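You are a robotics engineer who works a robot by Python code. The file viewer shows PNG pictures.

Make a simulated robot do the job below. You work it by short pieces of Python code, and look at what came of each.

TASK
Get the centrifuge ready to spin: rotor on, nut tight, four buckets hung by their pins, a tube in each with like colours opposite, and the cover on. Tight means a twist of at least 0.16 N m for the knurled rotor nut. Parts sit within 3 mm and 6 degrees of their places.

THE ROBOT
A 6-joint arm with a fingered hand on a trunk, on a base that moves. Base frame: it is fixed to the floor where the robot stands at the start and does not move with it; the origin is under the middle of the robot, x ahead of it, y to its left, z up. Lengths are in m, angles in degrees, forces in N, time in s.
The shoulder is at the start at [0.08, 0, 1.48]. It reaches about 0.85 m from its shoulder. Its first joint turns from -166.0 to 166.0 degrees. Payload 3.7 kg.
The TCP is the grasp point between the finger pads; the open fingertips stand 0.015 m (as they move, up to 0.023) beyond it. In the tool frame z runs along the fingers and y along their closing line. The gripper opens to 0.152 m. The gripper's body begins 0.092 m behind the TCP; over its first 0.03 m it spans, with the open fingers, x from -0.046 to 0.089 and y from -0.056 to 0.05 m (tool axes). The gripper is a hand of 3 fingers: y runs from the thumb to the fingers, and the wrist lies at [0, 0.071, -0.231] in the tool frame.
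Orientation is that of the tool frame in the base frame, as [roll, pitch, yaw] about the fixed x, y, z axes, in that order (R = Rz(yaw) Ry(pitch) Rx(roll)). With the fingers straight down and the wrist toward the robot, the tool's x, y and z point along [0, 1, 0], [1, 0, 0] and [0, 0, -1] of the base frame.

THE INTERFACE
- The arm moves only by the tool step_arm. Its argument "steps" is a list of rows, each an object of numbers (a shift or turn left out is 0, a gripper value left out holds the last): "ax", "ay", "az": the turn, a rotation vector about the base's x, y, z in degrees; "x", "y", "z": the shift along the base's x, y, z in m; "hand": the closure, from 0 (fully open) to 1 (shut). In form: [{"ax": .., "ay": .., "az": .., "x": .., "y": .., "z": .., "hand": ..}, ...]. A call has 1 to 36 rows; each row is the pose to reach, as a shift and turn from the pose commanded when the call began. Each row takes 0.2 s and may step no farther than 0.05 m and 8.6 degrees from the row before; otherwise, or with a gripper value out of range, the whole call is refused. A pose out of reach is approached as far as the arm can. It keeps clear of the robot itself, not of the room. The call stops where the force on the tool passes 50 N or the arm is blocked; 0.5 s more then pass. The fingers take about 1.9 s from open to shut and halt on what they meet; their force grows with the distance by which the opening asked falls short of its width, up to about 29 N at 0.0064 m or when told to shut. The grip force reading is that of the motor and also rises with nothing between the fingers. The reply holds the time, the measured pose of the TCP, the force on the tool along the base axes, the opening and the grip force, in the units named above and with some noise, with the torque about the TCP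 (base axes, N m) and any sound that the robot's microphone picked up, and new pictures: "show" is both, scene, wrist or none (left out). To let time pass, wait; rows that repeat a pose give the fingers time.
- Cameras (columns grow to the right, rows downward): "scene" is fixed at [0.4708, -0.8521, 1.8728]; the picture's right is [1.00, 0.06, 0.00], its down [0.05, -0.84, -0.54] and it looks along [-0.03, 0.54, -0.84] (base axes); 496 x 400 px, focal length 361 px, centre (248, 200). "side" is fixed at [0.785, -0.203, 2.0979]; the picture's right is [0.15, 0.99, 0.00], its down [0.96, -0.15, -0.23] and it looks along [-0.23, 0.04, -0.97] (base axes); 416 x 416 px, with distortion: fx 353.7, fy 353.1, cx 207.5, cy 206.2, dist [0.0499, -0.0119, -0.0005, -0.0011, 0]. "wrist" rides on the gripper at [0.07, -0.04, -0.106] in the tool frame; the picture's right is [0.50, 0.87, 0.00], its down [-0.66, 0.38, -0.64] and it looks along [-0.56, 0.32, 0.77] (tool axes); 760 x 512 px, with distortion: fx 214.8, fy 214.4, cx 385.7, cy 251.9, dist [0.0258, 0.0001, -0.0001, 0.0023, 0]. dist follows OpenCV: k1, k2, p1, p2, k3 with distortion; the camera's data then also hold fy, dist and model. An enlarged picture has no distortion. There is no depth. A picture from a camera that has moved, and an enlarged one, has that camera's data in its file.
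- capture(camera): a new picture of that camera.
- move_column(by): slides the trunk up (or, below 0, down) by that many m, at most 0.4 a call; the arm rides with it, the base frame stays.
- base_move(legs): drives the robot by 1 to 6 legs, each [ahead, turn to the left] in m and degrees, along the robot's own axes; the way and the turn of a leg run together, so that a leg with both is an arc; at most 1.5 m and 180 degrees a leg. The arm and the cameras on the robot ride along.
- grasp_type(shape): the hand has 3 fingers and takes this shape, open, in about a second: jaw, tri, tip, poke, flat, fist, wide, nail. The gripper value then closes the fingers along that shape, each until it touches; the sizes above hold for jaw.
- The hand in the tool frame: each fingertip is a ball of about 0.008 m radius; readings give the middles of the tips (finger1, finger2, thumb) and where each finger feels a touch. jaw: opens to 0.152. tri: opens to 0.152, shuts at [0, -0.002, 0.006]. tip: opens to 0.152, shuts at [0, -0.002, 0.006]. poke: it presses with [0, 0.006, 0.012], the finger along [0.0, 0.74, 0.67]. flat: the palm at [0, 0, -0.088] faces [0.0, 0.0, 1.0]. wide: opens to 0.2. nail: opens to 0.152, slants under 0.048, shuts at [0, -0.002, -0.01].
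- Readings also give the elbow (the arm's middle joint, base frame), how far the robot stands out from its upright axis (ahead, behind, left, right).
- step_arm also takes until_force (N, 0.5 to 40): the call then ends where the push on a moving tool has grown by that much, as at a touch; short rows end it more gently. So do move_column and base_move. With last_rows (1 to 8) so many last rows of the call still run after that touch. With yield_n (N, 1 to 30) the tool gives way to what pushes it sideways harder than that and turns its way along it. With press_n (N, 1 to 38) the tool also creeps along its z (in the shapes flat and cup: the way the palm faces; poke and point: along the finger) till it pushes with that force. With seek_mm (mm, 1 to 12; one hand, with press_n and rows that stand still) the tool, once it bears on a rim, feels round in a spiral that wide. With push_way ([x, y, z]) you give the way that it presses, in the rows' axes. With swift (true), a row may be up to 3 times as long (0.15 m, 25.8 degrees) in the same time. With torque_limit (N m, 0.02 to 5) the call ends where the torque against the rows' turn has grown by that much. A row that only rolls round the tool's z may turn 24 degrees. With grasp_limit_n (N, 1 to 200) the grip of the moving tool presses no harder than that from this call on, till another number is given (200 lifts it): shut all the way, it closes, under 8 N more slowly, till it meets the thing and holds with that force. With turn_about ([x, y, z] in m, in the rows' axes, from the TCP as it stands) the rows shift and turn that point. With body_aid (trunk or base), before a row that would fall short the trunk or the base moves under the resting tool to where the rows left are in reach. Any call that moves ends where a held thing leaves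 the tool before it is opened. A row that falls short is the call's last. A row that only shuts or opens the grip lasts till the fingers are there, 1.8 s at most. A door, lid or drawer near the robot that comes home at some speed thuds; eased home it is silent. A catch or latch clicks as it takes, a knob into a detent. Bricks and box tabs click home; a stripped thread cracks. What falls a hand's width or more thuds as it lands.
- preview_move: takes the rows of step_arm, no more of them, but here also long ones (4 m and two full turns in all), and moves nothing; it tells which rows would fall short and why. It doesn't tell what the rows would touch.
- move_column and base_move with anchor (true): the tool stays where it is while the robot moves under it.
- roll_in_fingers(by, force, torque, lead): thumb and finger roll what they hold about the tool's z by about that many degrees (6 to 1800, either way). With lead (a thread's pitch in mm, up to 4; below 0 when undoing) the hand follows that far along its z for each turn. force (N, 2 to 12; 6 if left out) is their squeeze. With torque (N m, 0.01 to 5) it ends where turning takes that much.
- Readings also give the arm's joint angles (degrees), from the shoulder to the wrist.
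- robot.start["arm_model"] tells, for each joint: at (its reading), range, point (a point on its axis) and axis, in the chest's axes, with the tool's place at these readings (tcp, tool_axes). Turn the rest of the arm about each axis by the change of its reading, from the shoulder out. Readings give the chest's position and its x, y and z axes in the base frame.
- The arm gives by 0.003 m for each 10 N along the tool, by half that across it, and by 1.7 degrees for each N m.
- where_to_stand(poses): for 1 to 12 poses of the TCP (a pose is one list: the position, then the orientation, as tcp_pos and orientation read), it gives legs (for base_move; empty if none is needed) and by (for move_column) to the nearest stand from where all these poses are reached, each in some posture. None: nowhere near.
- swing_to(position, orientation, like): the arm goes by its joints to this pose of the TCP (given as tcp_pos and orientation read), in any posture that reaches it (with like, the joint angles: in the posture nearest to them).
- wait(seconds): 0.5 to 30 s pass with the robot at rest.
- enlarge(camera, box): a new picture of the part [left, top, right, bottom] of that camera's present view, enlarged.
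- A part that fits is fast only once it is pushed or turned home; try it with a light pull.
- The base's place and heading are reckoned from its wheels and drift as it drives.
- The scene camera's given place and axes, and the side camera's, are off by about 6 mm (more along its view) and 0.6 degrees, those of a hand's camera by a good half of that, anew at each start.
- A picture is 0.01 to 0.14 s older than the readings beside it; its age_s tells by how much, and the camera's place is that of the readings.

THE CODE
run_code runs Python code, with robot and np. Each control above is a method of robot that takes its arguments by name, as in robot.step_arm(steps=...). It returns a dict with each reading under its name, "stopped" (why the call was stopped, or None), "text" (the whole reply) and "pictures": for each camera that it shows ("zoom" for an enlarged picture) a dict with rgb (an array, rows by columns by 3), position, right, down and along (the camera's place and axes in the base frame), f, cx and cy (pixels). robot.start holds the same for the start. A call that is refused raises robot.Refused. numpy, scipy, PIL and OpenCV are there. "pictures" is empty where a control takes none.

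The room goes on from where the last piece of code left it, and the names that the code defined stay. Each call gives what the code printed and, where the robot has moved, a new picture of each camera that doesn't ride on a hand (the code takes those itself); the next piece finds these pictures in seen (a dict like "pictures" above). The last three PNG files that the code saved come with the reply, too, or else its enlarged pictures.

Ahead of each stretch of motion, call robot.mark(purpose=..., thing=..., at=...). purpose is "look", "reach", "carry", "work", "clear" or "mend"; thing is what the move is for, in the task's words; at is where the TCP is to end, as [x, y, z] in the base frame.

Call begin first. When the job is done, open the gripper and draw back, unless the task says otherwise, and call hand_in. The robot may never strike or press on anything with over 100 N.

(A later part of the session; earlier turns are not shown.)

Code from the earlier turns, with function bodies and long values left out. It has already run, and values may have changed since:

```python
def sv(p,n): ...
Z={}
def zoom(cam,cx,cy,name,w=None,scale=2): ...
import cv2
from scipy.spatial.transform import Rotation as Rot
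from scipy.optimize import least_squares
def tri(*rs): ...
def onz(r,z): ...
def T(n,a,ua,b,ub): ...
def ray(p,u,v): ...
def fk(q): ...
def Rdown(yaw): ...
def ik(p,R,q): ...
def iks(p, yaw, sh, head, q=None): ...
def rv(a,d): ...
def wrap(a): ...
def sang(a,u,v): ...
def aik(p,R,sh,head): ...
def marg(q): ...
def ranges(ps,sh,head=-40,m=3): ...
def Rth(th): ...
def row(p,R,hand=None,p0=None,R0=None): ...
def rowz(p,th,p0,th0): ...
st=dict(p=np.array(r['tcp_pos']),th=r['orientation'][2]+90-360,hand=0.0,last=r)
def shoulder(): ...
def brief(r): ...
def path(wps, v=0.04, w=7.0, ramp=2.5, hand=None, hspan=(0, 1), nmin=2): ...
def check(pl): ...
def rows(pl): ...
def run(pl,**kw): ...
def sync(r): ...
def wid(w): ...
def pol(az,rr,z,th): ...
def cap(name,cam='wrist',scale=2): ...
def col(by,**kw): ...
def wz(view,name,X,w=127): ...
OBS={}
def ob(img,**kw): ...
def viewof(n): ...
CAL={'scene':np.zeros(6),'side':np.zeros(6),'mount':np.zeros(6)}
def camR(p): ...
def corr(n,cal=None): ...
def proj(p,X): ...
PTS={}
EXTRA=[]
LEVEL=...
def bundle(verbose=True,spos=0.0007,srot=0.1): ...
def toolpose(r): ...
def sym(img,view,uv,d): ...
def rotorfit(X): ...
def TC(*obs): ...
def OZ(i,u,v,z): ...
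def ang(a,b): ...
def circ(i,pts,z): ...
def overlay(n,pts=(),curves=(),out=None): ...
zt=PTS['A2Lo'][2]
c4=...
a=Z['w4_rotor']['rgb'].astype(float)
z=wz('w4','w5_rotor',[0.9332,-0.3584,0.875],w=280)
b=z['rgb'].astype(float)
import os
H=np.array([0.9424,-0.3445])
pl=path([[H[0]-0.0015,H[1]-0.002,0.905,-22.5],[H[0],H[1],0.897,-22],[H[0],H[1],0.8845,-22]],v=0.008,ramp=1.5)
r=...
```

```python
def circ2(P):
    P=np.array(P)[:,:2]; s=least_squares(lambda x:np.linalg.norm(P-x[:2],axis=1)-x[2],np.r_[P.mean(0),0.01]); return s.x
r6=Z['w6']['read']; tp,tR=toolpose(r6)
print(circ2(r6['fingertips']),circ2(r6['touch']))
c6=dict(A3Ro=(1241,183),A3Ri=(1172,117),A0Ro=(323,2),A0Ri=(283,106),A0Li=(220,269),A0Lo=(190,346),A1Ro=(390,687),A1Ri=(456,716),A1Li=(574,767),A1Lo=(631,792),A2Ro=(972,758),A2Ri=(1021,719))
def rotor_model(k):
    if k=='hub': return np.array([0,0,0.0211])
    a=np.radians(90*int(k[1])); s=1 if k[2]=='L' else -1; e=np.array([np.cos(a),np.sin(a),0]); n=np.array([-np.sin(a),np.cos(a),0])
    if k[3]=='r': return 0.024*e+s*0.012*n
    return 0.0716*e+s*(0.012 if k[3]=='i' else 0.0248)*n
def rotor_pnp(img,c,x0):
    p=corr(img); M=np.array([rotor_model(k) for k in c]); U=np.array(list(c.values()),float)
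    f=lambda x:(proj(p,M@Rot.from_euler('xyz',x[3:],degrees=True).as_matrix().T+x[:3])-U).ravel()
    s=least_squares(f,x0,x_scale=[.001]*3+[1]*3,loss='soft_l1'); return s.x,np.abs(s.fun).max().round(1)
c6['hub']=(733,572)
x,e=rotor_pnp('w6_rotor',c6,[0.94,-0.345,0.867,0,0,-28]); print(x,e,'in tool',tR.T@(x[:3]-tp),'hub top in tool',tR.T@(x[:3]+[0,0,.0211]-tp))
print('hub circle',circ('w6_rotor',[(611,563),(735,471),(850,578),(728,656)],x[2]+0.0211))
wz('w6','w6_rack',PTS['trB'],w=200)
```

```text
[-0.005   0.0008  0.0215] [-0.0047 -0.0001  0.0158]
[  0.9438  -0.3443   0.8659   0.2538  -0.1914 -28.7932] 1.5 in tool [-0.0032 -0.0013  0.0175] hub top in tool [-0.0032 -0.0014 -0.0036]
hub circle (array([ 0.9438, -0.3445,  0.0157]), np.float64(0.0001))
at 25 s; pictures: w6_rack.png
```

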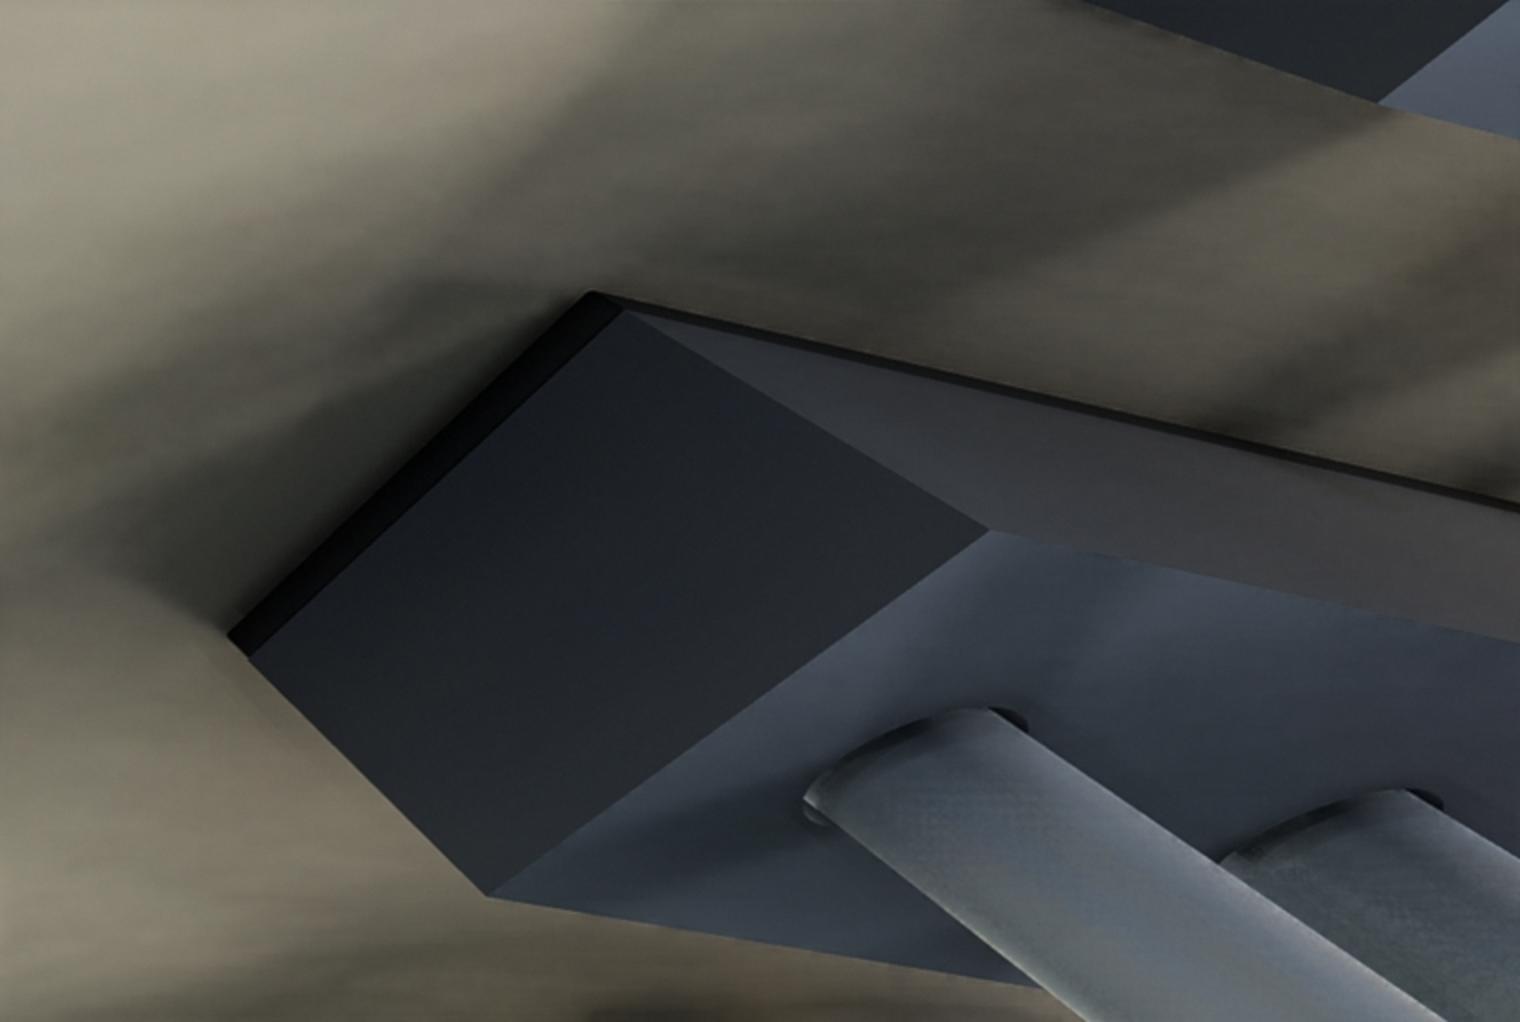

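```python
ob('w6_rack',trB=(991,530),trD=(488,896),trBb=(592,290))
ob('w4',brD=(1312,340),brC=(1466,361),trB=(1235,440),stud=(1384,1007))
OLD={'w1','w2','w3'}; BC=np.array([0.21,-0.255,0])
def corr(n,cal=None):
    cal=cal or CAL; p=dict(Z[n]); v=viewof(n); R=camR(p); o=np.array(p['position'],float)
    if v in('scene','side'):
        c=cal[v]; o=o+c[:3]; R=Rot.from_rotvec(c[3:]).as_matrix()@R
    else:
        c=cal['mount']; o=o+R@c[:3]; R=R@Rot.from_rotvec(c[3:]).as_matrix()
        c=cal.get(v,np.zeros(6)); o=o+c[:3]; R=Rot.from_rotvec(c[3:]).as_matrix()@R
        if v in OLD and 'old' in cal:
            c=cal['old']; Q=Rot.from_rotvec(c[3:]).as_matrix(); o=BC+Q@(o-BC)+c[:3]; R=Q@R
    p.update(position=o,right=R[:,0],down=R[:,1],along=R[:,2]); return p
def bundle(verbose=True,spos=0.0006,srot=0.12,show=None):
    names=[k for k in OBS if len({viewof(i) for i in OBS[k]})>=2]
    views=sorted({viewof(i) for k in names for i in OBS[k]}-{'scene','side'}); keys=['scene','side','mount','old']+views
    X0=[PTS[k] if k in PTS else tri(*[ray(corr(i),*uv) for i,uv in OBS[k].items()])[0] for k in names]
    x0=np.r_[np.concatenate([CAL.get(k,np.zeros(6)) for k in keys]),np.ravel(X0)]
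    imgs=sorted({i for k in names for i in OBS[k]}); by={i:[k for k in names if i in OBS[k]] for i in imgs}
    def unpack(x): return {k:x[6*j:6*j+6] for j,k in enumerate(keys)},dict(zip(names,x[6*len(keys):].reshape(-1,3)))
    def f(x,det=False):
        cal,X=unpack(x); res=[]; D={}
        for i in imgs:
            e=proj(corr(i,cal),np.array([X[k] for k in by[i]]))-np.array([OBS[k][i] for k in by[i]])
            res.append(e.ravel()/1.3); D[i]=dict(zip(by[i],e))
        if det: return D
        for k in keys:
            sp,sr={'scene':(.02,1.5),'side':(.02,1.5),'mount':(.003,.35),'old':(np.array([.002,.002,.0001]),np.array([.01,.01,.3]))}.get(k,(spos,srot))
            res.append(np.r_[cal[k][:3]/sp,np.degrees(cal[k][3:])/sr])
        for g in LEVEL:
            z=np.array([X[k][2] for k in g if k in X]); res.append((z-z.mean())/0.0002)
        for fn in EXTRA: res.append(np.atleast_1d(fn(cal,X)))
        return np.concatenate(res)
    s=least_squares(f,x0,x_scale=0.001,loss='soft_l1',f_scale=2.0,max_nfev=12)
    cal,X=unpack(s.x); CAL.update(cal); PTS.update(X)
    C=np.linalg.inv(s.jac.T@s.jac); sd=np.sqrt(np.diag(C)); SD=dict(zip(names,sd[6*len(keys):].reshape(-1,3)))
    if verbose:
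        for j,k in enumerate(keys): print(k,(cal[k][:3]*1000).round(1),np.degrees(cal[k][3:]).round(2),'sd',(sd[6*j:6*j+3]*1000).round(1))
        for i,d in f(s.x,True).items():
            bad={k:e.round(0) for k,e in d.items() if np.abs(e).max()>3}
            if bad: print(i,bad)
        for k in show or ['hub','A2Lo','stud','nut','b0','b1','b2','b3','t0','t1','t2','t3','knob','trBb']: print(k,X[k].round(4),(SD[k]*1000).round(1))
def sym(img,view,uv,d):
    tp,tR=toolpose(Z[view]['read']); n=tR@np.array([0.5,0.866,0])
    def fn(cal,X):
        o,dd=ray(corr(img,{'mount':cal['mount']}),*uv); return (o+d*dd-tp)@n/0.0008
    return fn
def hubcon(cal,X):
    tp,tR=toolpose(Z['w6']['read']); z=X['hub'][2]-cal.get('w6',np.zeros(6))[2]
    P=onz(ray(corr('w6_rotor',{'mount':cal['mount']}),733,572),z)
    return ((tR.T@(P-tp))[:2]-[-0.0048,0.0003])/0.0005
EXTRA[:]=[sym('w1_spin','w1',(227,440),0.155),sym('w1_spin','w1',(220,1000),0.125),sym('w2_rotor','w2',(1224,900),0.16),hubcon]
bundle()
robot.mark(purpose='carry',thing='rotor',at=[0.630,-0.152,0.993])
r=col(0.27); print(r['fingertips'],r.get('touch'))
cap('w7'); Z['w7']['read']=r; wz('w7','w7_rotor',st['p']+[0,0,-0.0],w=380)
```

```text
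scene [28.5 18.8  4.2] [-0.41 -0.67  1.38] sd [3.2 2.9 3.8]
side [ 6.9 20.7 13.8] [ 0.28 -0.03  1.5 ] sd [3.3 3.6 4.1]
mount [ 3.3 -0.8  0.4] [ 0.12 -0.04  0.11] sd [0.7 2.2 2.4]
old [ 0.1  0.  -0. ] [-0.    0.   -0.01] sd [1.  1.4 0.1]
w1 [0.4 0.4 0.2] [-0.01 -0.01 -0.03] sd [0.5 0.5 0.6]
w2 [ 0.1  0.  -0.6] [-0.03 -0.08  0.07] sd [0.4 0.5 0.4]
w3 [-0.5 -0.5 -0.1] [-0.    0.08 -0.06] sd [0.5 0.5 0.4]
w4 [ 0.3  0.  -0.1] [ 0.01 -0.   -0.  ] sd [0.5 0.5 0.5]
w6 [-0.4 -0.9  0.5] [-0.    0.    0.02] sd [0.6 0.6 0.5]
sc_rotor {'A2Lo': array([3., 4.])}
sc_rotor2 {'B3Li': array([4., 1.]), 'B2Li': array([-3.,  1.])}
w3_rotor {'B2Lo': array([3., 0.])}
hub [ 0.8998 -0.4045  0.8877] [0.9 1.4 3.1]
A2Lo [ 0.8242 -0.3988  0.8668] [1.  1.4 3.1]
stud [ 0.6317 -0.149   1.0051] [1.5 1.7 3.1]
nut [ 0.5281 -0.3467  0.87  ] [1.4 2.  3.2]
b0 [ 0.7372 -0.428   0.9234] [1.1 1.5 3.1]
b1 [ 0.7338 -0.4737  0.9235] [1.2 1.5 3.1]
b2 [ 0.7301 -0.5197  0.9235] [1.4 1.6 3.1]
b3 [ 0.7266 -0.5652  0.9235] [1.5 1.6 3.1]
t0 [ 0.6152 -0.3372  0.9432] [1.2 1.8 3.1]
t1 [ 0.6611 -0.3415  0.9431] [1.1 1.6 3.1]
t2 [ 0.707  -0.3455  0.9433] [1.1 1.5 3.1]
t3 [ 0.7526 -0.3494  0.9433] [1.  1.4 3.1]
knob [0.6461 0.15   0.9225] [2.5 2.2 3.4]
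trBb [ 0.7717 -0.3726  0.8559] [1.  1.4 3.1]
time_s:29.4 | tcp_pos:[0.9429, -0.344, 1.1534] | orientation:[-179.9, -0.2, -112.5] | contact_force:[0.1, 0.2, -1.7] | torque:[0.0, 0.01, -0.01] | gripper_width:0.0265 | grip_force:20.0 | joint angles:[-52.7, 66.7, 0.0, 32.7, -17.8, -63.3, -152.3] | stopped: None
    {'touch': [[0.0091, 0.0068, 0.0061], [-0.0179, 0.0087, 0.0043], [-0.0017, -0.0147, 0.0054]]}
[0.2359, -0.283, 1.4797] [-0.839, 0.001]
[[0.014, 0.0076, 0.0066], [-0.0224, 0.0133, 0.0049], [-0.0002, -0.0187, 0.0048]] [[0.0091, 0.0068, 0.0061], [-0.0179, 0.0087, 0.0043], [-0.0017, -0.0147, 0.0054]]
at 29 s; pictures: scene, side, w7.png, w7_rotor.png
```

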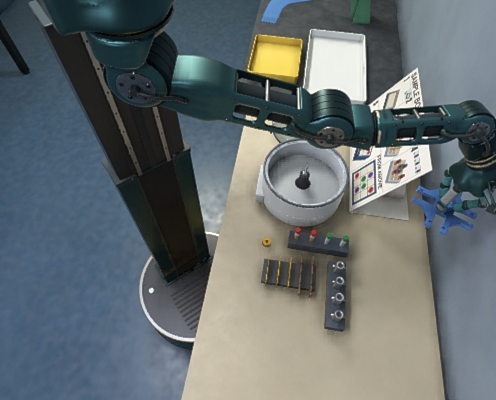

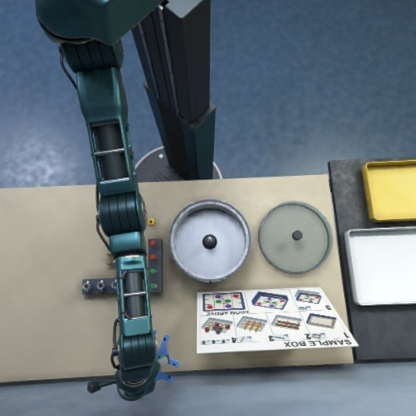

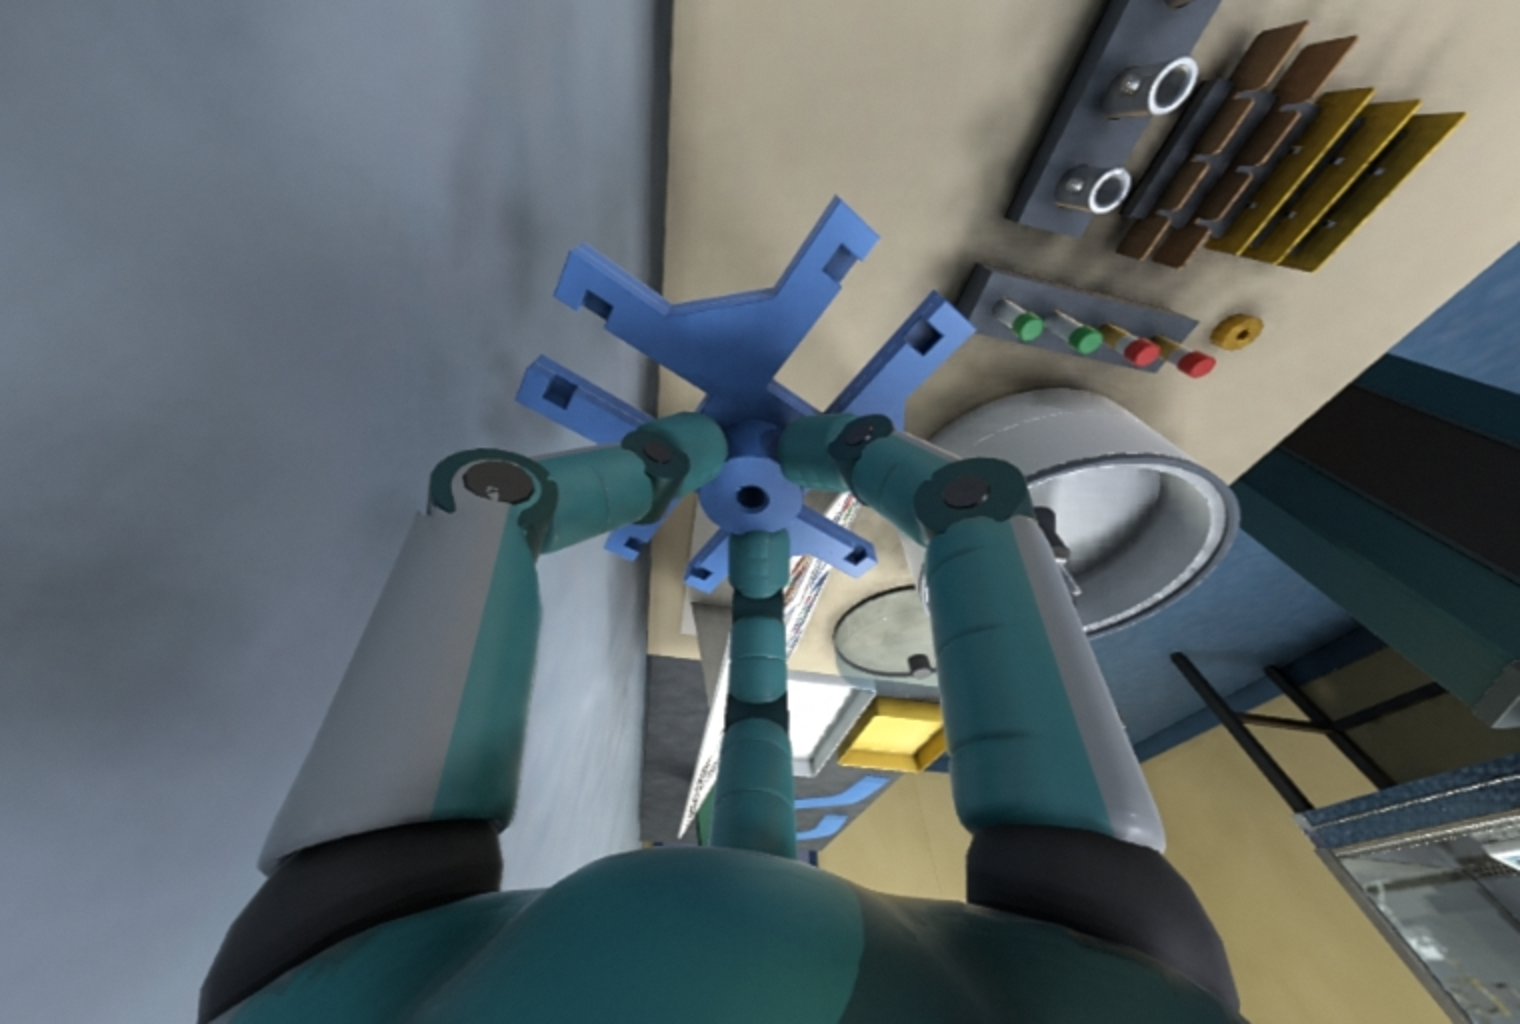

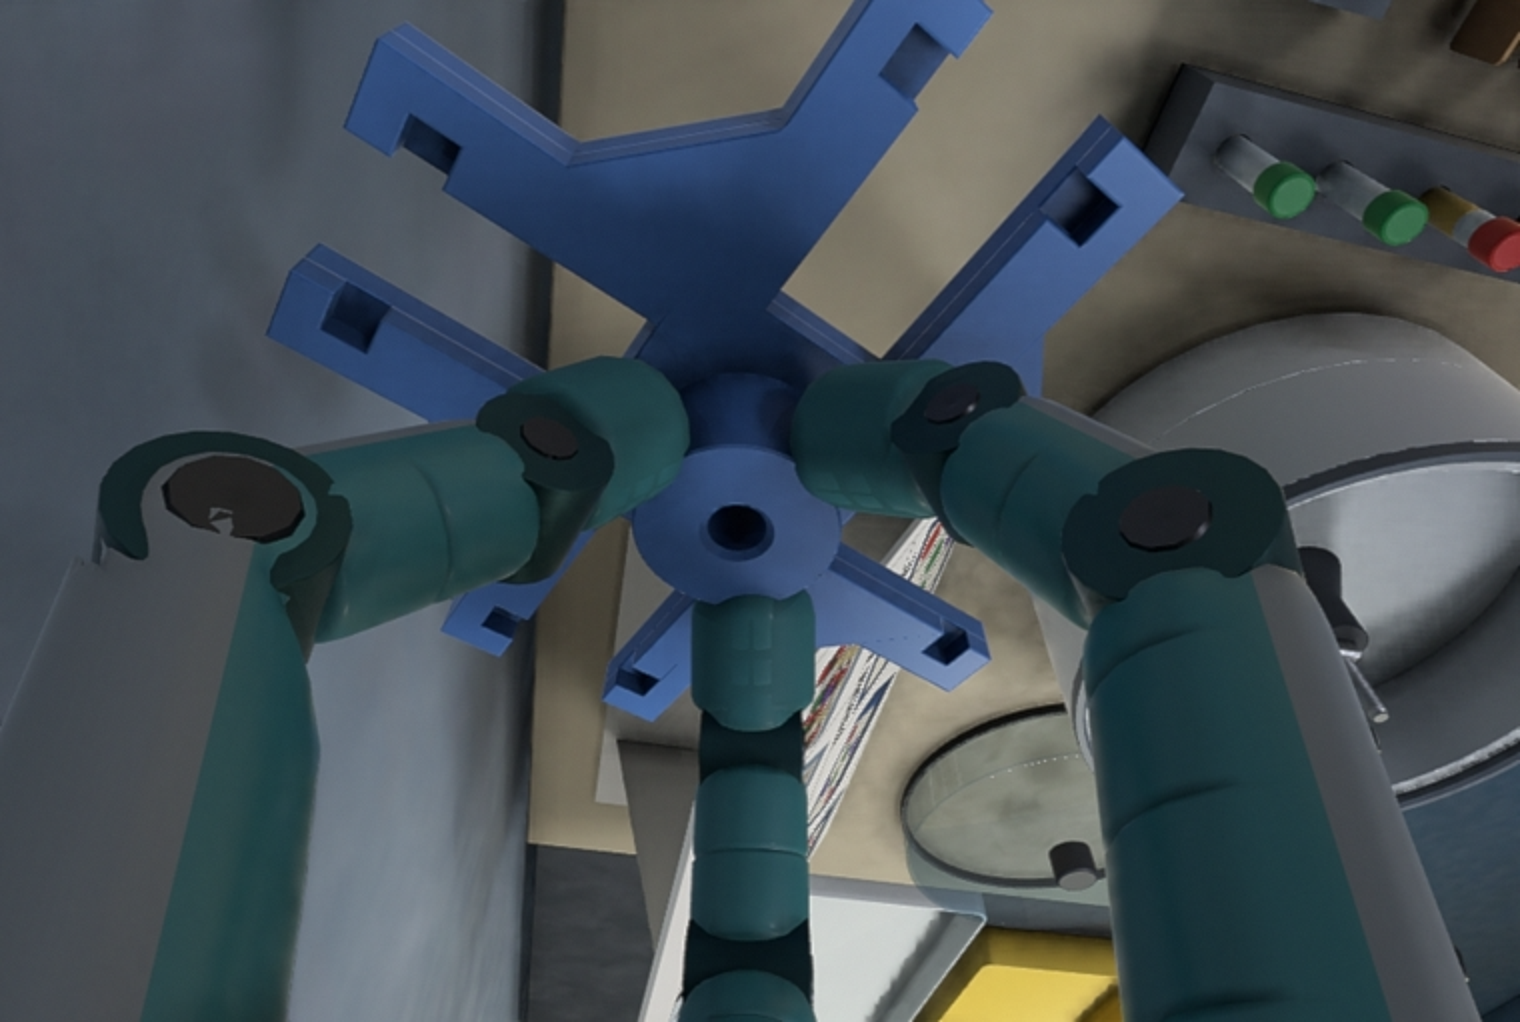

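```python
ob('w7_rotor',stud=(1381,717),knob=(1076,877),t3=(1291,194),t2=(1403,221),trB=(1212,82),trBb=(1183,64))
import types
_ls=least_squares
src_ok=True
def gn(f,x0,**kw):
    x=np.array(x0,float)
    for it in range(3):
        r0=f(x); J=np.stack([(f(x+1e-6*e)-r0)/1e-6 for e in np.eye(len(x))],1)
        w=1/np.sqrt(np.maximum(1,np.abs(r0)/2)); x=x-np.linalg.lstsq(J*w[:,None],r0*w,rcond=None)[0]
    return types.SimpleNamespace(x=x,jac=J*w[:,None])
_b=bundle
def bundle(**kw):
    global least_squares
    least_squares=gn
    try: _b(**kw)
    finally: least_squares=_ls
bundle()
c7=dict(A3Ro=(1184,196),A3Ri=(1124,137),A0Ro=(379,37),A0Ri=(344,127),A0Li=(291,268),A0Lo=(266,334),A1Ro=(441,631),A1Ri=(499,656),A1Li=(602,700),A1Lo=(652,722),A2Ro=(949,692),A2Ri=(991,658),hub=(737,531))
x,e=rotor_pnp('w7_rotor',c7,[0.94,-0.345,1.137,0,0,-28]); tp,tR=toolpose(Z['w7']['read']); c=CAL['w7']
xin=tR.T@(x[:3]-c[:3]-tp); print(x,e,'in tool',xin)
```

```text
scene [31.2 22.6  4.7] [-0.52 -0.69  1.68] sd [2.8 2.6 3.6]
side [ 5.9 25.4 13.1] [ 0.2  -0.04  1.81] sd [3.  3.1 3.9]
mount [3.  1.7 1.9] [ 0.17  0.04 -0.06] sd [0.5 2.  2.3]
old [-0. -0. -0.] [-0.    0.    0.08] sd [0.8 1.2 0.1]
w1 [0.3 0.7 0.1] [-0.06  0.01  0.  ] sd [0.5 0.5 0.5]
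w2 [-0.  -0.1 -0.6] [-0.06 -0.07  0.1 ] sd [0.4 0.4 0.4]
w3 [-0.3 -0.6 -0. ] [-0.03  0.09 -0.05] sd [0.5 0.5 0.4]
w4 [ 0.3  0.3 -0.1] [ 0.08 -0.06 -0.04] sd [0.5 0.5 0.5]
w6 [-0.4 -0.   0.1] [0.04 0.05 0.03] sd [0.5 0.5 0.5]
w7 [ 0.1 -0.3  0.4] [-0.01  0.   -0.03] sd [0.5 0.5 0.5]
sc_rotor {'A2Lo': array([3., 4.])}
sc_rotor2 {'B3Li': array([4., 1.]), 'B2Li': array([-3.,  1.])}
hub [ 0.9001 -0.401   0.8884] [0.8 0.9 3.1]
A2Lo [ 0.8246 -0.3956  0.8672] [0.8 1.  3.1]
stud [ 0.6309 -0.1468  1.005 ] [1.2 1.5 3.1]
nut [ 0.5285 -0.3451  0.8701] [1.2 1.8 3.1]
b0 [ 0.7379 -0.4252  0.9239] [0.9 1.1 3. ]
b1 [ 0.7347 -0.4708  0.924 ] [1.  1.2 3. ]
b2 [ 0.7313 -0.5168  0.924 ] [1.1 1.2 3. ]
b3 [ 0.728  -0.5624  0.924 ] [1.3 1.3 3. ]
t0 [ 0.6155 -0.335   0.9434] [1.  1.5 3. ]
t1 [ 0.6613 -0.3391  0.9433] [1.  1.3 3. ]
t2 [ 0.7072 -0.3429  0.9435] [0.9 1.2 3. ]
t3 [ 0.7529 -0.3465  0.9435] [0.8 1.1 3. ]
knob [0.6437 0.1522 0.9215] [2.2 1.9 3.3]
trBb [ 0.772  -0.3698  0.8564] [0.8 1.  3.1]
[  0.9428  -0.3403   1.136   -0.422   -0.2597 -28.4921] 2.2 in tool [-0.0036  0.0018  0.0178]
at 29 s; pictures: none, as the robot has not moved
```

```python
pl=path([[0.79,-0.305,1.14,-14],[0.665,-0.195,1.09,-1],[0.6321,-0.1510,1.045,2.5]],v=0.035); print(check(pl))
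r=run(pl); print(r['fingertips'])
cap('w8'); Z['w8']['read']=r; wz('w8','w8_rotor',st['p']+[0,0,-0.015],w=420)
zoom('scene',304,172,'sc_r8'); zoom('side',209,238,'si_r8')
```

```text
(15, np.float64(6.9), 7, array([ -62.,   27.,  109.,  -14.,  -98., -165.]))
time_s:32.9 | tcp_pos:[0.6308, -0.1518, 1.0461] | orientation:[179.9, 0.0, -87.7] | contact_force:[-1.1, -0.3, -3.2] | torque:[-0.03, -0.02, -0.01] | gripper_width:0.0264 | grip_force:19.7 | joint angles:[-84.5, 11.3, 0.0, 114.7, -19.9, -90.7, -154.4] | stopped: None
    {'touch': [[0.0095, 0.0064, 0.0064], [-0.0183, 0.009, 0.0055], [-0.0019, -0.0149, 0.0051]], "joints allow a turn about the tool's z of": [50.0, -10.0]}
[[0.014, 0.0076, 0.0066], [-0.0224, 0.0133, 0.0049], [-0.0002, -0.0187, 0.0048]]
at 33 s; pictures: scene, side, w8_rotor.png, sc_r8.png, si_r8.png
```

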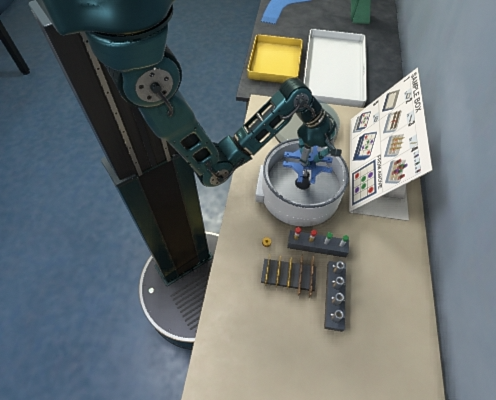

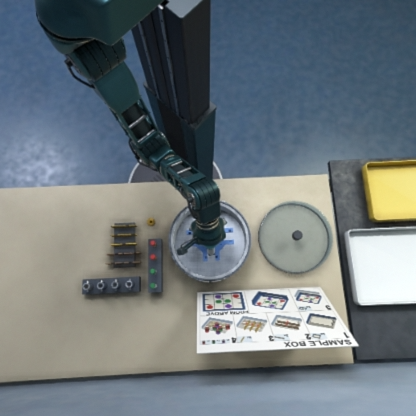

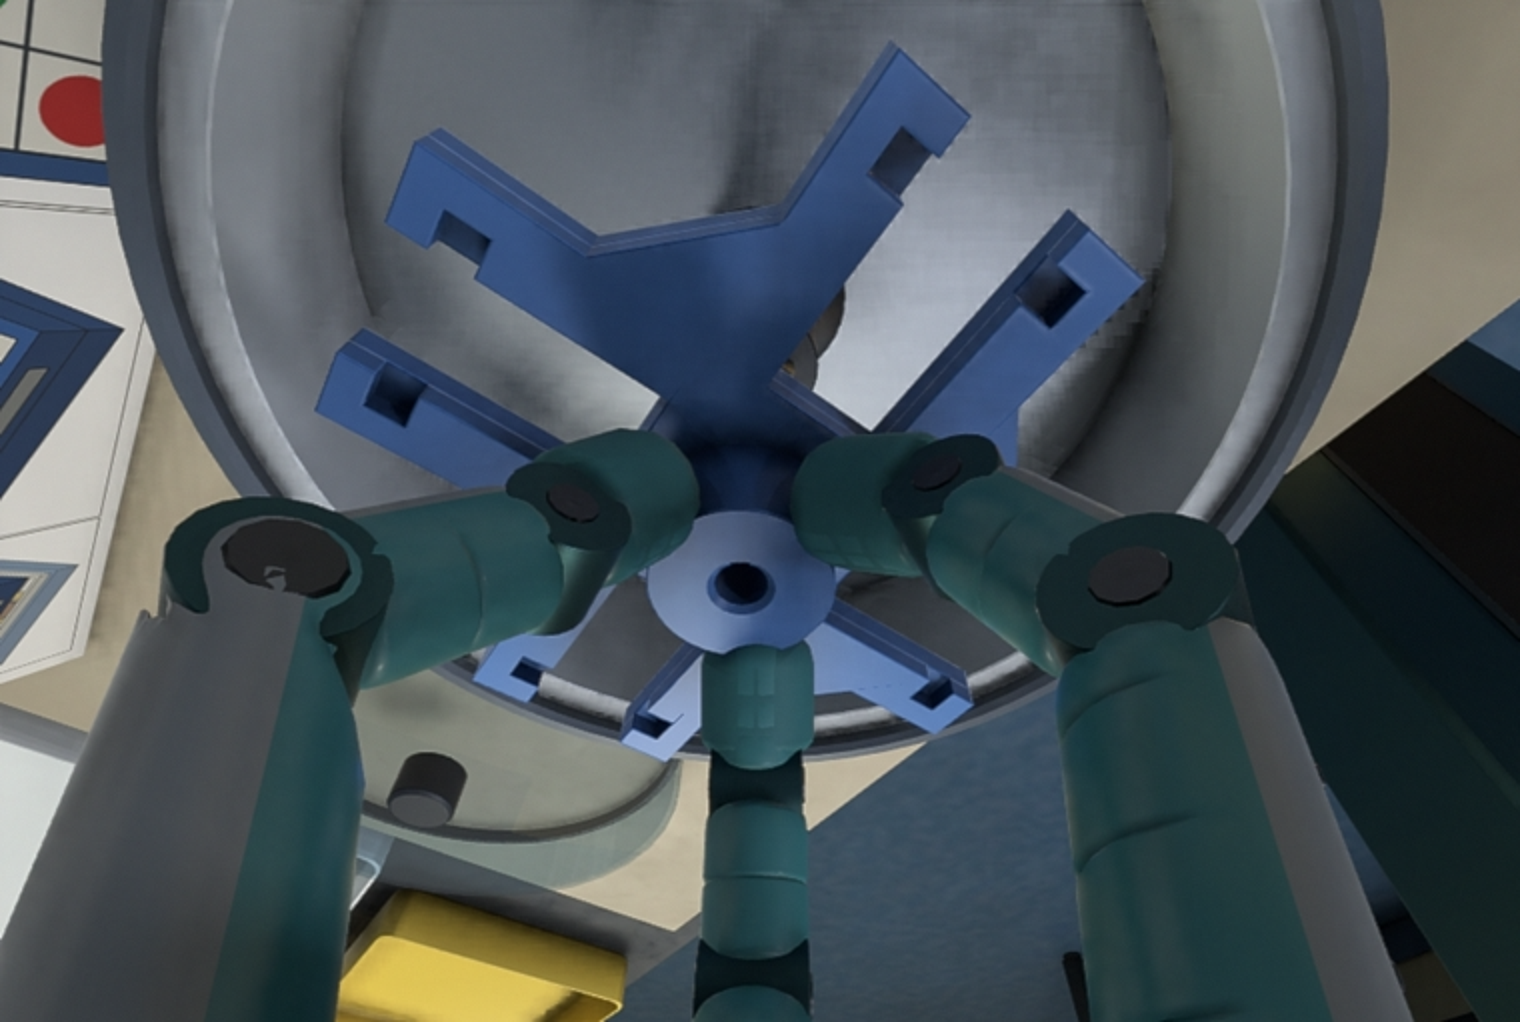

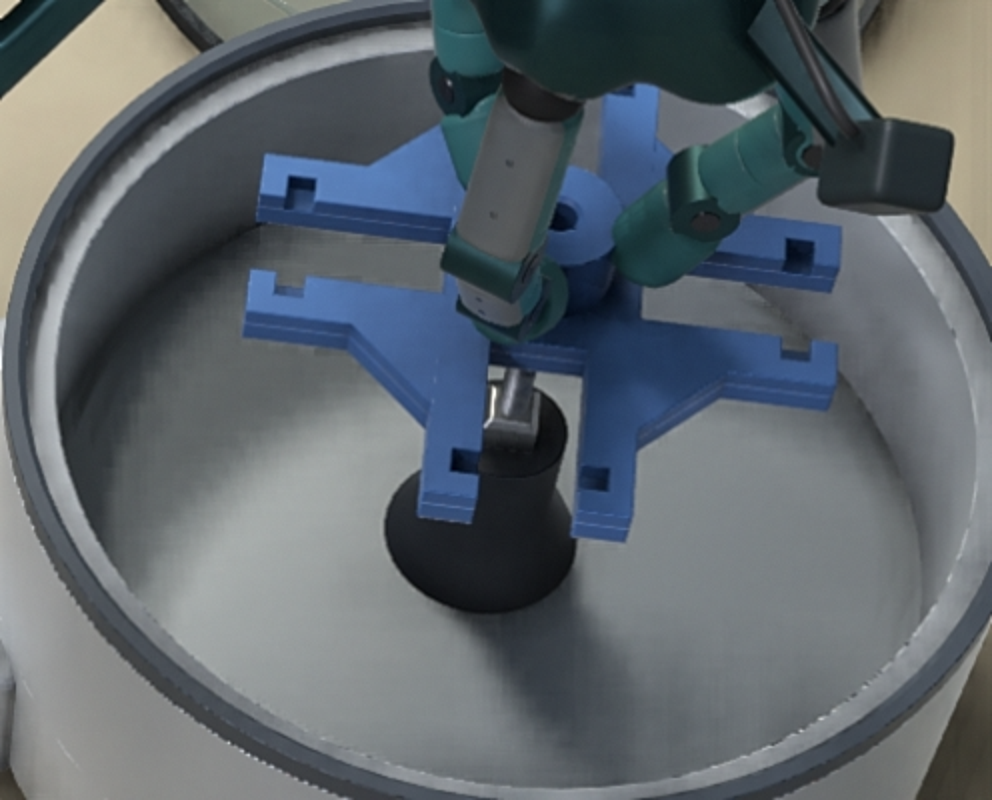

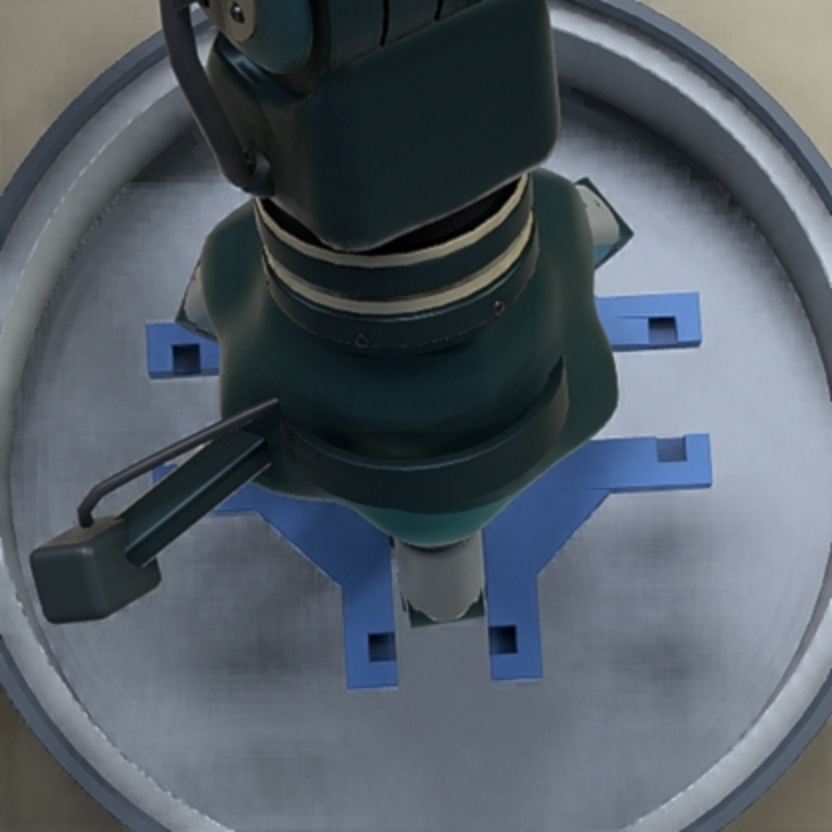

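```python
ob('si_r8',C1Lo=(699,292),C1Li=(702,341),C1Ri=(709,433),C1Ro=(712,482),C0Lo=(542,676),C0Li=(492,678),C0Ri=(398,685),C0Ro=(347,688),C3Ro=(145,324),C3Ri=(148,373))
ob('sc_r8',C2Ro=(265,154),C2Ri=(259,194),C0Lo=(842,226),C0Li=(840,265),C0Ri=(837,343),C0Ro=(836,386),C3Ro=(420,490),C3Ri=(475,495),C3Li=(575,507),C3Lo=(631,513))
ob('w8_rotor',C3Li=(970,117),C3Ri=(1088,229),C3Ro=(1143,281),C0Ro=(415,141),C0Ri=(385,222),C0Li=(335,354),C0Lo=(315,410),C1Ro=(473,681),C1Ri=(528,703),C1Li=(621,742),C1Lo=(666,761),C2Ro=(935,735),C2Ri=(973,704),knob=(420,809))
bundle()
def rigid(X):
    M=np.array([rotor_model(k) for k in X]); P=np.array(list(X.values()))
    s=least_squares(lambda x:(M@Rot.from_euler('xyz',x[3:],degrees=True).as_matrix().T+x[:3]-P).ravel()*1000,np.r_[P.mean(0),0,0,0]); return s.x,np.abs(s.fun).max().round(1)
xr,e=rigid({k:PTS[k] for k in PTS if k[0]=='C'}); print(xr,e,'offset from stud',xr[:2]-PTS['stud'][:2])
zs=TC(('si_sq',407,445),('sc_sq',494,412),('w1_spin',1080+355/4,300+323/4))[0]; print(zs)
a,b=OZ('si_sq',342,510,zs[2]),OZ('si_sq',483,503,zs[2]); print(ang(a,b)-90)
a,b=OZ('w3_stud',497,227,zs[2]+.008),OZ('w3_stud',362,224,zs[2]+.008); print(ang(a,b),np.linalg.norm(a-b))
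```

```text
scene [30.8 21.5  4.8] [-0.5  -0.69  1.7 ] sd [2.1 1.9 3.3]
side [ 3.3 26.9 13.8] [ 0.13 -0.14  1.84] sd [2.2 2.5 3.5]
mount [3.  1.5 1.7] [ 0.2   0.05 -0.06] sd [0.4 2.  2.3]
old [-0.3 -0.2 -0. ] [-0.    0.    0.09] sd [0.7 1.  0.1]
w1 [0.3 0.6 0.2] [-0.03 -0.    0.  ] sd [0.5 0.5 0.4]
w2 [-0.  -0.1 -0.6] [-0.06 -0.08  0.11] sd [0.4 0.4 0.4]
w3 [-0.3 -0.5 -0.2] [-0.02  0.08 -0.04] sd [0.5 0.4 0.4]
w4 [ 0.2  0.3 -0.2] [ 0.08 -0.07 -0.03] sd [0.5 0.5 0.5]
w6 [-0.5 -0.   0. ] [0.04 0.03 0.04] sd [0.5 0.5 0.5]
w7 [ 0.1 -0.2  0.4] [ 0.01  0.02 -0.02] sd [0.5 0.5 0.5]
w8 [ 0.2 -0.1  0.2] [-0.1  -0.01 -0.03] sd [0.5 0.6 0.5]
sc_rotor {'A2Lo': array([3., 4.])}
sc_rotor2 {'B3Li': array([4., 1.]), 'B2Li': array([-3.,  1.])}
hub [ 0.8999 -0.4011  0.888 ] [0.7 0.8 3. ]
A2Lo [ 0.8243 -0.3957  0.8667] [0.6 0.8 3. ]
stud [ 0.6303 -0.1467  1.0047] [0.7 0.8 3. ]
nut [ 0.5279 -0.3454  0.8698] [0.8 0.9 3. ]
b0 [ 0.7375 -0.4254  0.9236] [0.7 0.8 3. ]
b1 [ 0.7343 -0.4711  0.9237] [0.7 0.8 3. ]
b2 [ 0.7309 -0.5171  0.9237] [0.8 0.8 3. ]
b3 [ 0.7276 -0.5627  0.9236] [0.9 0.8 3. ]
t0 [ 0.615  -0.3352  0.9431] [0.7 0.8 3. ]
t1 [ 0.6608 -0.3393  0.943 ] [0.6 0.8 3. ]
t2 [ 0.7068 -0.343   0.9432] [0.6 0.7 3. ]
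t3 [ 0.7525 -0.3467  0.9432] [0.6 0.7 3. ]
knob [0.6432 0.1523 0.9214] [1.2 1.3 3.2]
trBb [ 0.7716 -0.37    0.856 ] [0.6 0.8 3. ]
[ 0.6302 -0.1465  1.0282 -0.1781  0.1012 -3.4349] 0.8 offset from stud [-0.0001  0.0002]
[ 0.6304 -0.1471  0.9614]
-3.9232331744634195
-4.642817453038653 0.01377003935637569
at 33 s; pictures: none, as the robot has not moved
```

```python
robot.mark(purpose='carry',thing='rotor',at=[0.631,-0.152,0.990])
p=st['p'].copy()
pl=path([[p[0],p[1],p[2]-0.012,2.0],[p[0],p[1],p[2]-0.060,2.0]],v=0.005,ramp=1.5); print(check(pl))
r=run(pl,until_force=5); print(r['text'])
cap('w9'); Z['w9']['read']=r; wz('w9','w9_rotor',st['p']+[0,0,-0.015],w=420); os.remove('w9.png')
zoom('scene',304,172,'sc_r9')
```

```text
(14, np.float64(17.9), 0, array([ -85.,   11.,  114.,  -20.,  -90., -154.]))
time_s:36.2 | tcp_pos:[0.6311, -0.1536, 0.9903] | orientation:[-179.8, 0.0, -88.2] | contact_force:[-1.0, 1.1, -2.1] | torque:[-0.05, 0.03, 0.0] | gripper_width:0.0272 | grip_force:19.8 | joint angles:[-84.6, 7.7, 0.0, 106.6, -20.7, -79.6, -149.9] | stopped: stopped in row 14: the force on the tool changed by as much as was asked; the commanded pose now lies on the row's line, as far along as the tool got
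    {'touch': [[0.0084, 0.0063, 0.0056], [-0.0177, 0.0101, 0.005], [-0.0026, -0.0153, 0.0048]], "joints allow a turn about the tool's z of": [70.0, -20.0], 'stopped in row 14': "the force on the tool changed by as much as was asked; the commanded pose now lies on the row's line, as far along as the tool got"}
time_s: 36.2
tcp_pos: [0.6311, -0.1536, 0.9903]
orientation: [-179.8, 0.0, -88.2]
contact_force: [-1.0, 1.1, -2.1]
torque: [-0.05, 0.03, 0.0]
gripper_width: 0.0272
grip_force: 19.8
shape: tip
fingertips: [[0.014, 0.0076, 0.0066], [-0.0224, 0.0133, 0.0049], [-0.0002, -0.0187, 0.0048]]
touch: [[0.0084, 0.0063, 0.0056], [-0.0177, 0.0101, 0.005], [-0.0026, -0.0153, 0.0048]]
joint angles: [-84.6, 7.7, 0.0, 106.6, -20.7, -79.6, -149.9]
elbow: [0.3501, -0.3009, 1.1415]
joints allow a turn about the tool's z of: [70.0, -20.0]
trunk travel left (down, up): [-0.839, 0.001]
robot x, y, heading: [0.2339, -0.2798, -50.2]
stands out: [0.268, 0.268, 0.446, 0.304]
chest position: [0.234, -0.283, 1.4785]
chest axes: [[0.6415, -0.7671, 0.0001], [0.7671, 0.6415, -0.0001], [0.0001, 0.0001, 1.0]]
stopped in row 14: the force on the tool changed by as much as was asked; the commanded pose now lies on the row's line, as far along as the tool got
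at 36 s; pictures: scene, side, w9_rotor.png, sc_r9.png
```

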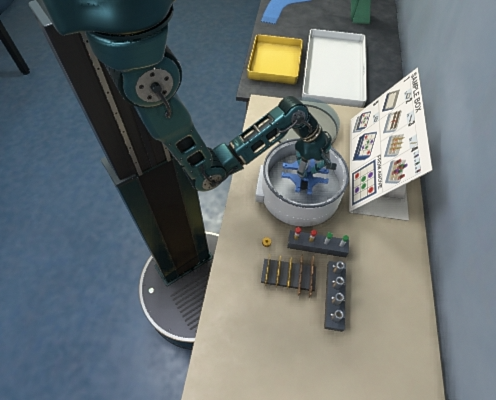

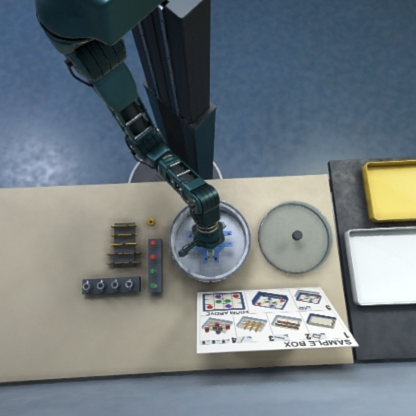

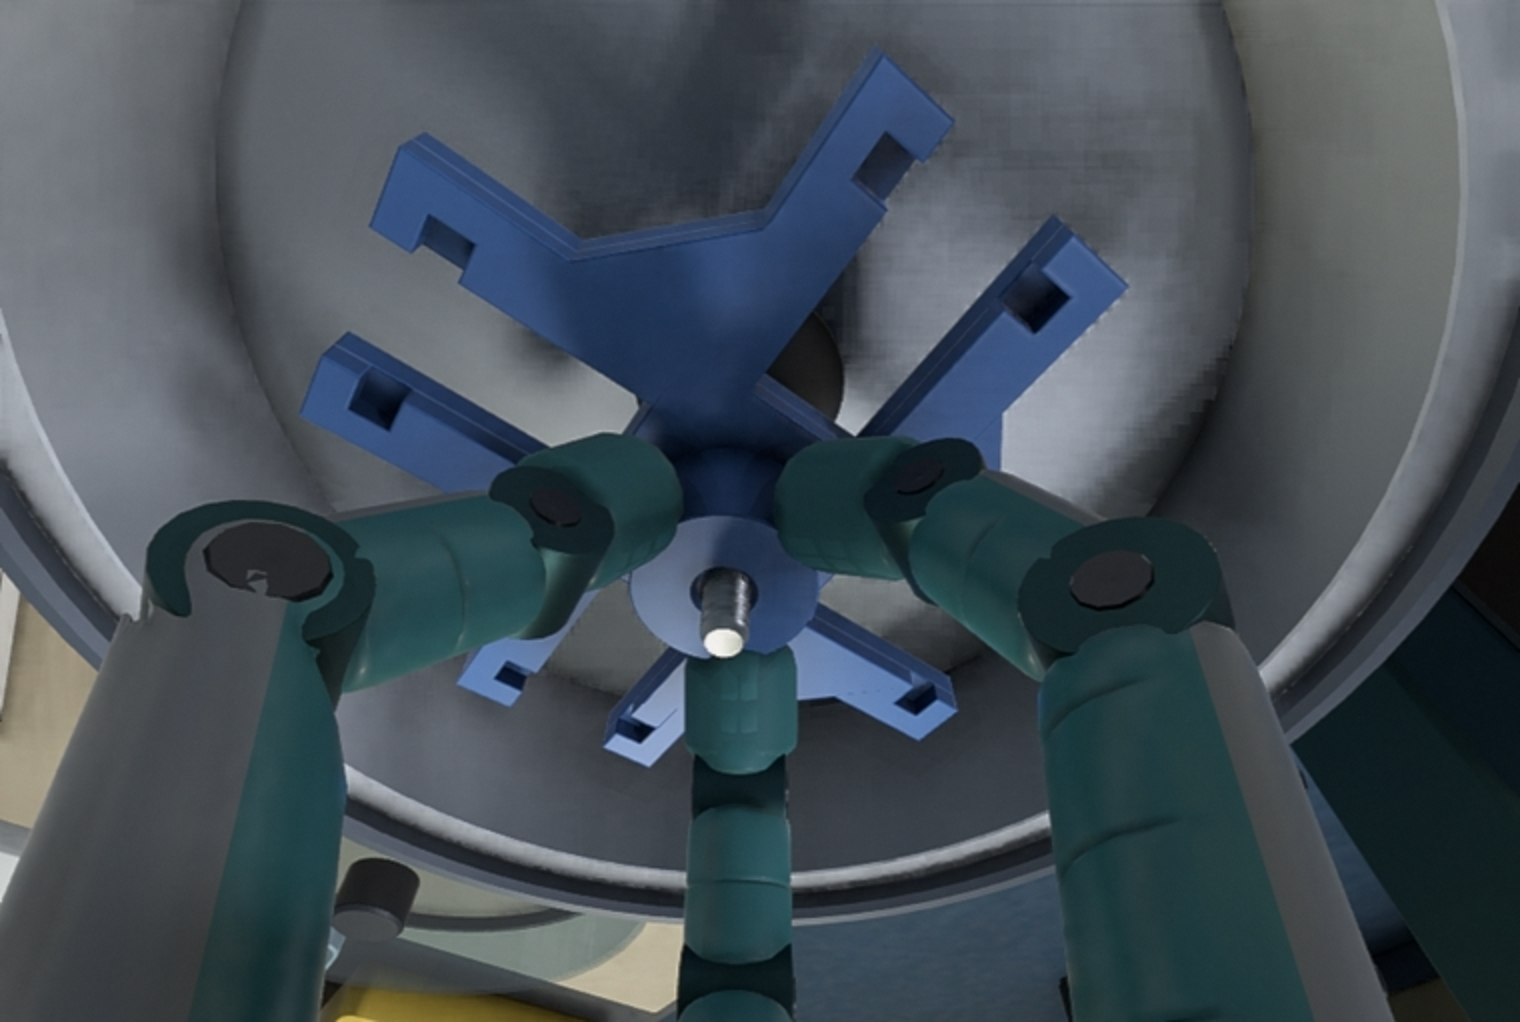

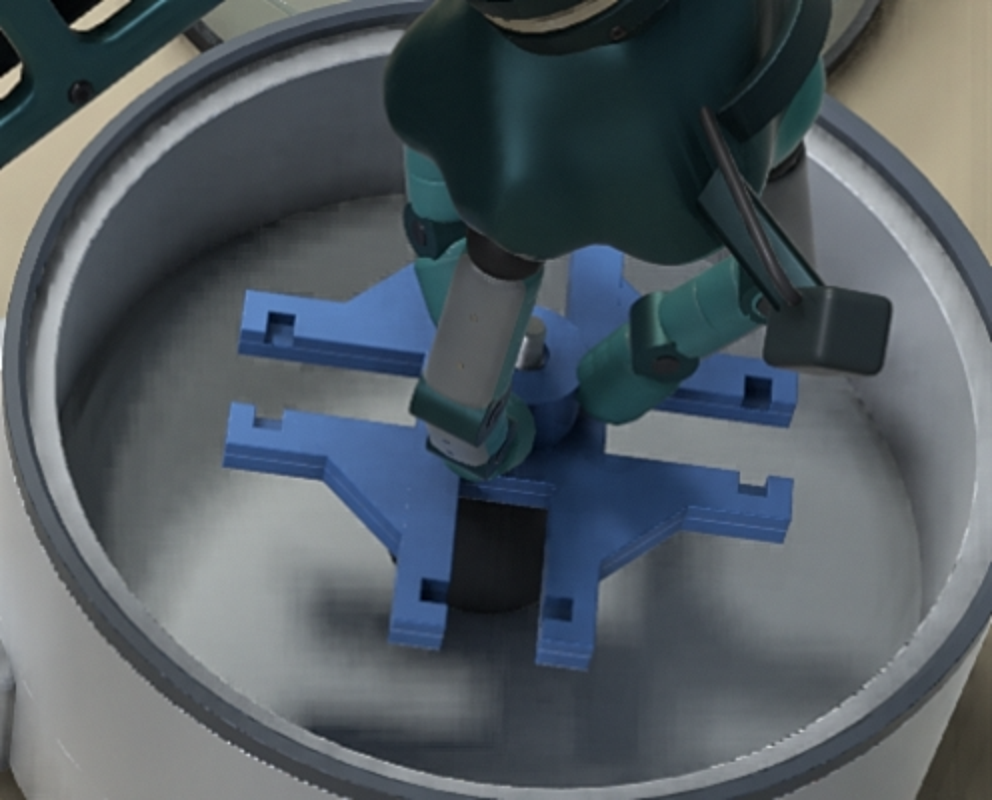

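```python
ob('w9_rotor',D3Li=(955,122),D3Ri=(1072,234),D3Ro=(1128,286),D0Ro=(400,146),D0Ri=(370,227),D0Li=(320,359),D0Lo=(300,414),D1Ro=(457,685),D1Ri=(512,707),D1Li=(603,747),D1Lo=(649,767),D2Ro=(919,740),D2Ri=(957,709),stud=(724,642),knob=(367,921))
ob('sc_r9',D2Ro=(246,290),D2Ri=(241,330),D0Lo=(798,363),D0Ri=(793,478),D0Ro=(791,519),D3Ro=(392,621),D3Ri=(444,626),D3Li=(540,639),D3Lo=(593,644))
del OBS['D0Lo']['sc_r9']
bundle(show=['stud','nut','trBb'])
print(rigid({k:PTS[k] for k in PTS if k[0]=='D'}))
print(rotor_pnp('w9_rotor',{k:OBS[k]['w9_rotor'] for k in OBS if k[0]=='D' and 'w9_rotor' in OBS[k]},[.63,-.147,.972,0,0,-4]))
tp,tR=toolpose(Z['w6']['read'])
for n,uv in dict(mid=(497,482),dist=(654,450),base=(400,850)).items():
    o,d=ray(corr('w6',{'mount':CAL['mount']}),*uv); o=tR.T@(o-tp); d=tR.T@d; print(n,o+d*(0.011-o[0])/d[0])
tp,tR=toolpose(Z['w4']['read'])
for n,uv in dict(mid=(428,470),dist=(604,429)).items():
    o,d=ray(corr('w4',{'mount':CAL['mount']}),*uv); o=tR.T@(o-tp); d=tR.T@d; print(n,o+d*(0.011-o[0])/d[0])
for a,b in [((431,511),(1302,154)),((561,531),(1130,188)),((693,551),(960,220))]: print('divider end',TC(('sc_nut',)+a,('w1_nut',)+b))
print('nut',circ('w1_nut',[(1206,385),(1240,426),(1340,345),(1300,298),(1313,402),(1232,323)],PTS['nut'][2]))
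sh,hd=shoulder(); print(ranges([(0.528,-0.345,0.868),(0.528,-0.345,1.0)],sh,hd),ranges([(0.63,-0.147,1.0),(0.63,-0.147,1.04)],sh,hd))
```

```text
scene [30.4 21.6  4.8] [-0.48 -0.69  1.67] sd [1.9 1.8 3.3]
side [ 3.4 26.7 14.1] [ 0.14 -0.14  1.81] sd [2.2 2.5 3.4]
mount [3.1 1.4 1.7] [ 0.17  0.02 -0.04] sd [0.4 2.  2.3]
old [-0.4 -0.1 -0. ] [-0.    0.    0.09] sd [0.7 1.  0.1]
w1 [0.2 0.6 0.3] [-0.05  0.    0.  ] sd [0.5 0.4 0.4]
w2 [-0.  -0.1 -0.6] [-0.06 -0.07  0.1 ] sd [0.4 0.4 0.4]
w3 [-0.2 -0.5 -0.2] [-0.02  0.08 -0.05] sd [0.4 0.4 0.4]
w4 [ 0.2  0.4 -0.1] [ 0.08 -0.07 -0.04] sd [0.5 0.5 0.5]
w6 [-0.5 -0.   0.1] [0.04 0.04 0.03] sd [0.5 0.5 0.5]
w7 [ 0.1 -0.2  0.5] [ 0.    0.03 -0.03] sd [0.5 0.5 0.5]
w8 [0.2 0.1 0.3] [-0.1  -0.02 -0.03] sd [0.4 0.5 0.4]
w9 [ 0.  -0.3 -0.2] [ 0.05 -0.    0.03] sd [0.4 0.5 0.5]
sc_rotor {'A2Lo': array([3., 4.])}
sc_rotor2 {'B3Li': array([4., 1.]), 'B2Li': array([-3.,  1.])}
stud [ 0.6303 -0.1465  1.0049] [0.6 0.7 3. ]
nut [ 0.5279 -0.3451  0.8699] [0.7 0.8 3. ]
trBb [ 0.7716 -0.3699  0.856 ] [0.6 0.7 3. ]
(array([ 0.6308, -0.1466,  0.9723,  0.3382, -0.2011, -4.002 ]), np.float64(0.5))
(array([ 0.631 , -0.1468,  0.9729,  0.1894, -0.1055, -3.9682]), np.float64(2.4))
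mid [ 0.011  -0.0536 -0.0502]
dist [ 0.011  -0.0329 -0.0245]
base [ 0.011  -0.0406 -0.0954]
mid [ 0.011  -0.0613 -0.0507]
dist [ 0.011  -0.043  -0.0223]
divider end (array([ 0.5382, -0.3956,  0.8889]), [np.float64(0.2), np.float64(0.2)])
divider end (array([ 0.57  , -0.3979,  0.8893]), [np.float64(0.1), np.float64(0.1)])
divider end (array([ 0.6022, -0.4005,  0.8899]), [np.float64(0.1), np.float64(0.1)])
nut (array([ 0.5279, -0.3451,  0.014 ]), np.float64(0.0009))
{-1: (-72, -9), 1: (9, 72)} {-1: (-48, 18), 1: (42, 108)}
at 36 s; pictures: none, as the robot has not moved
```

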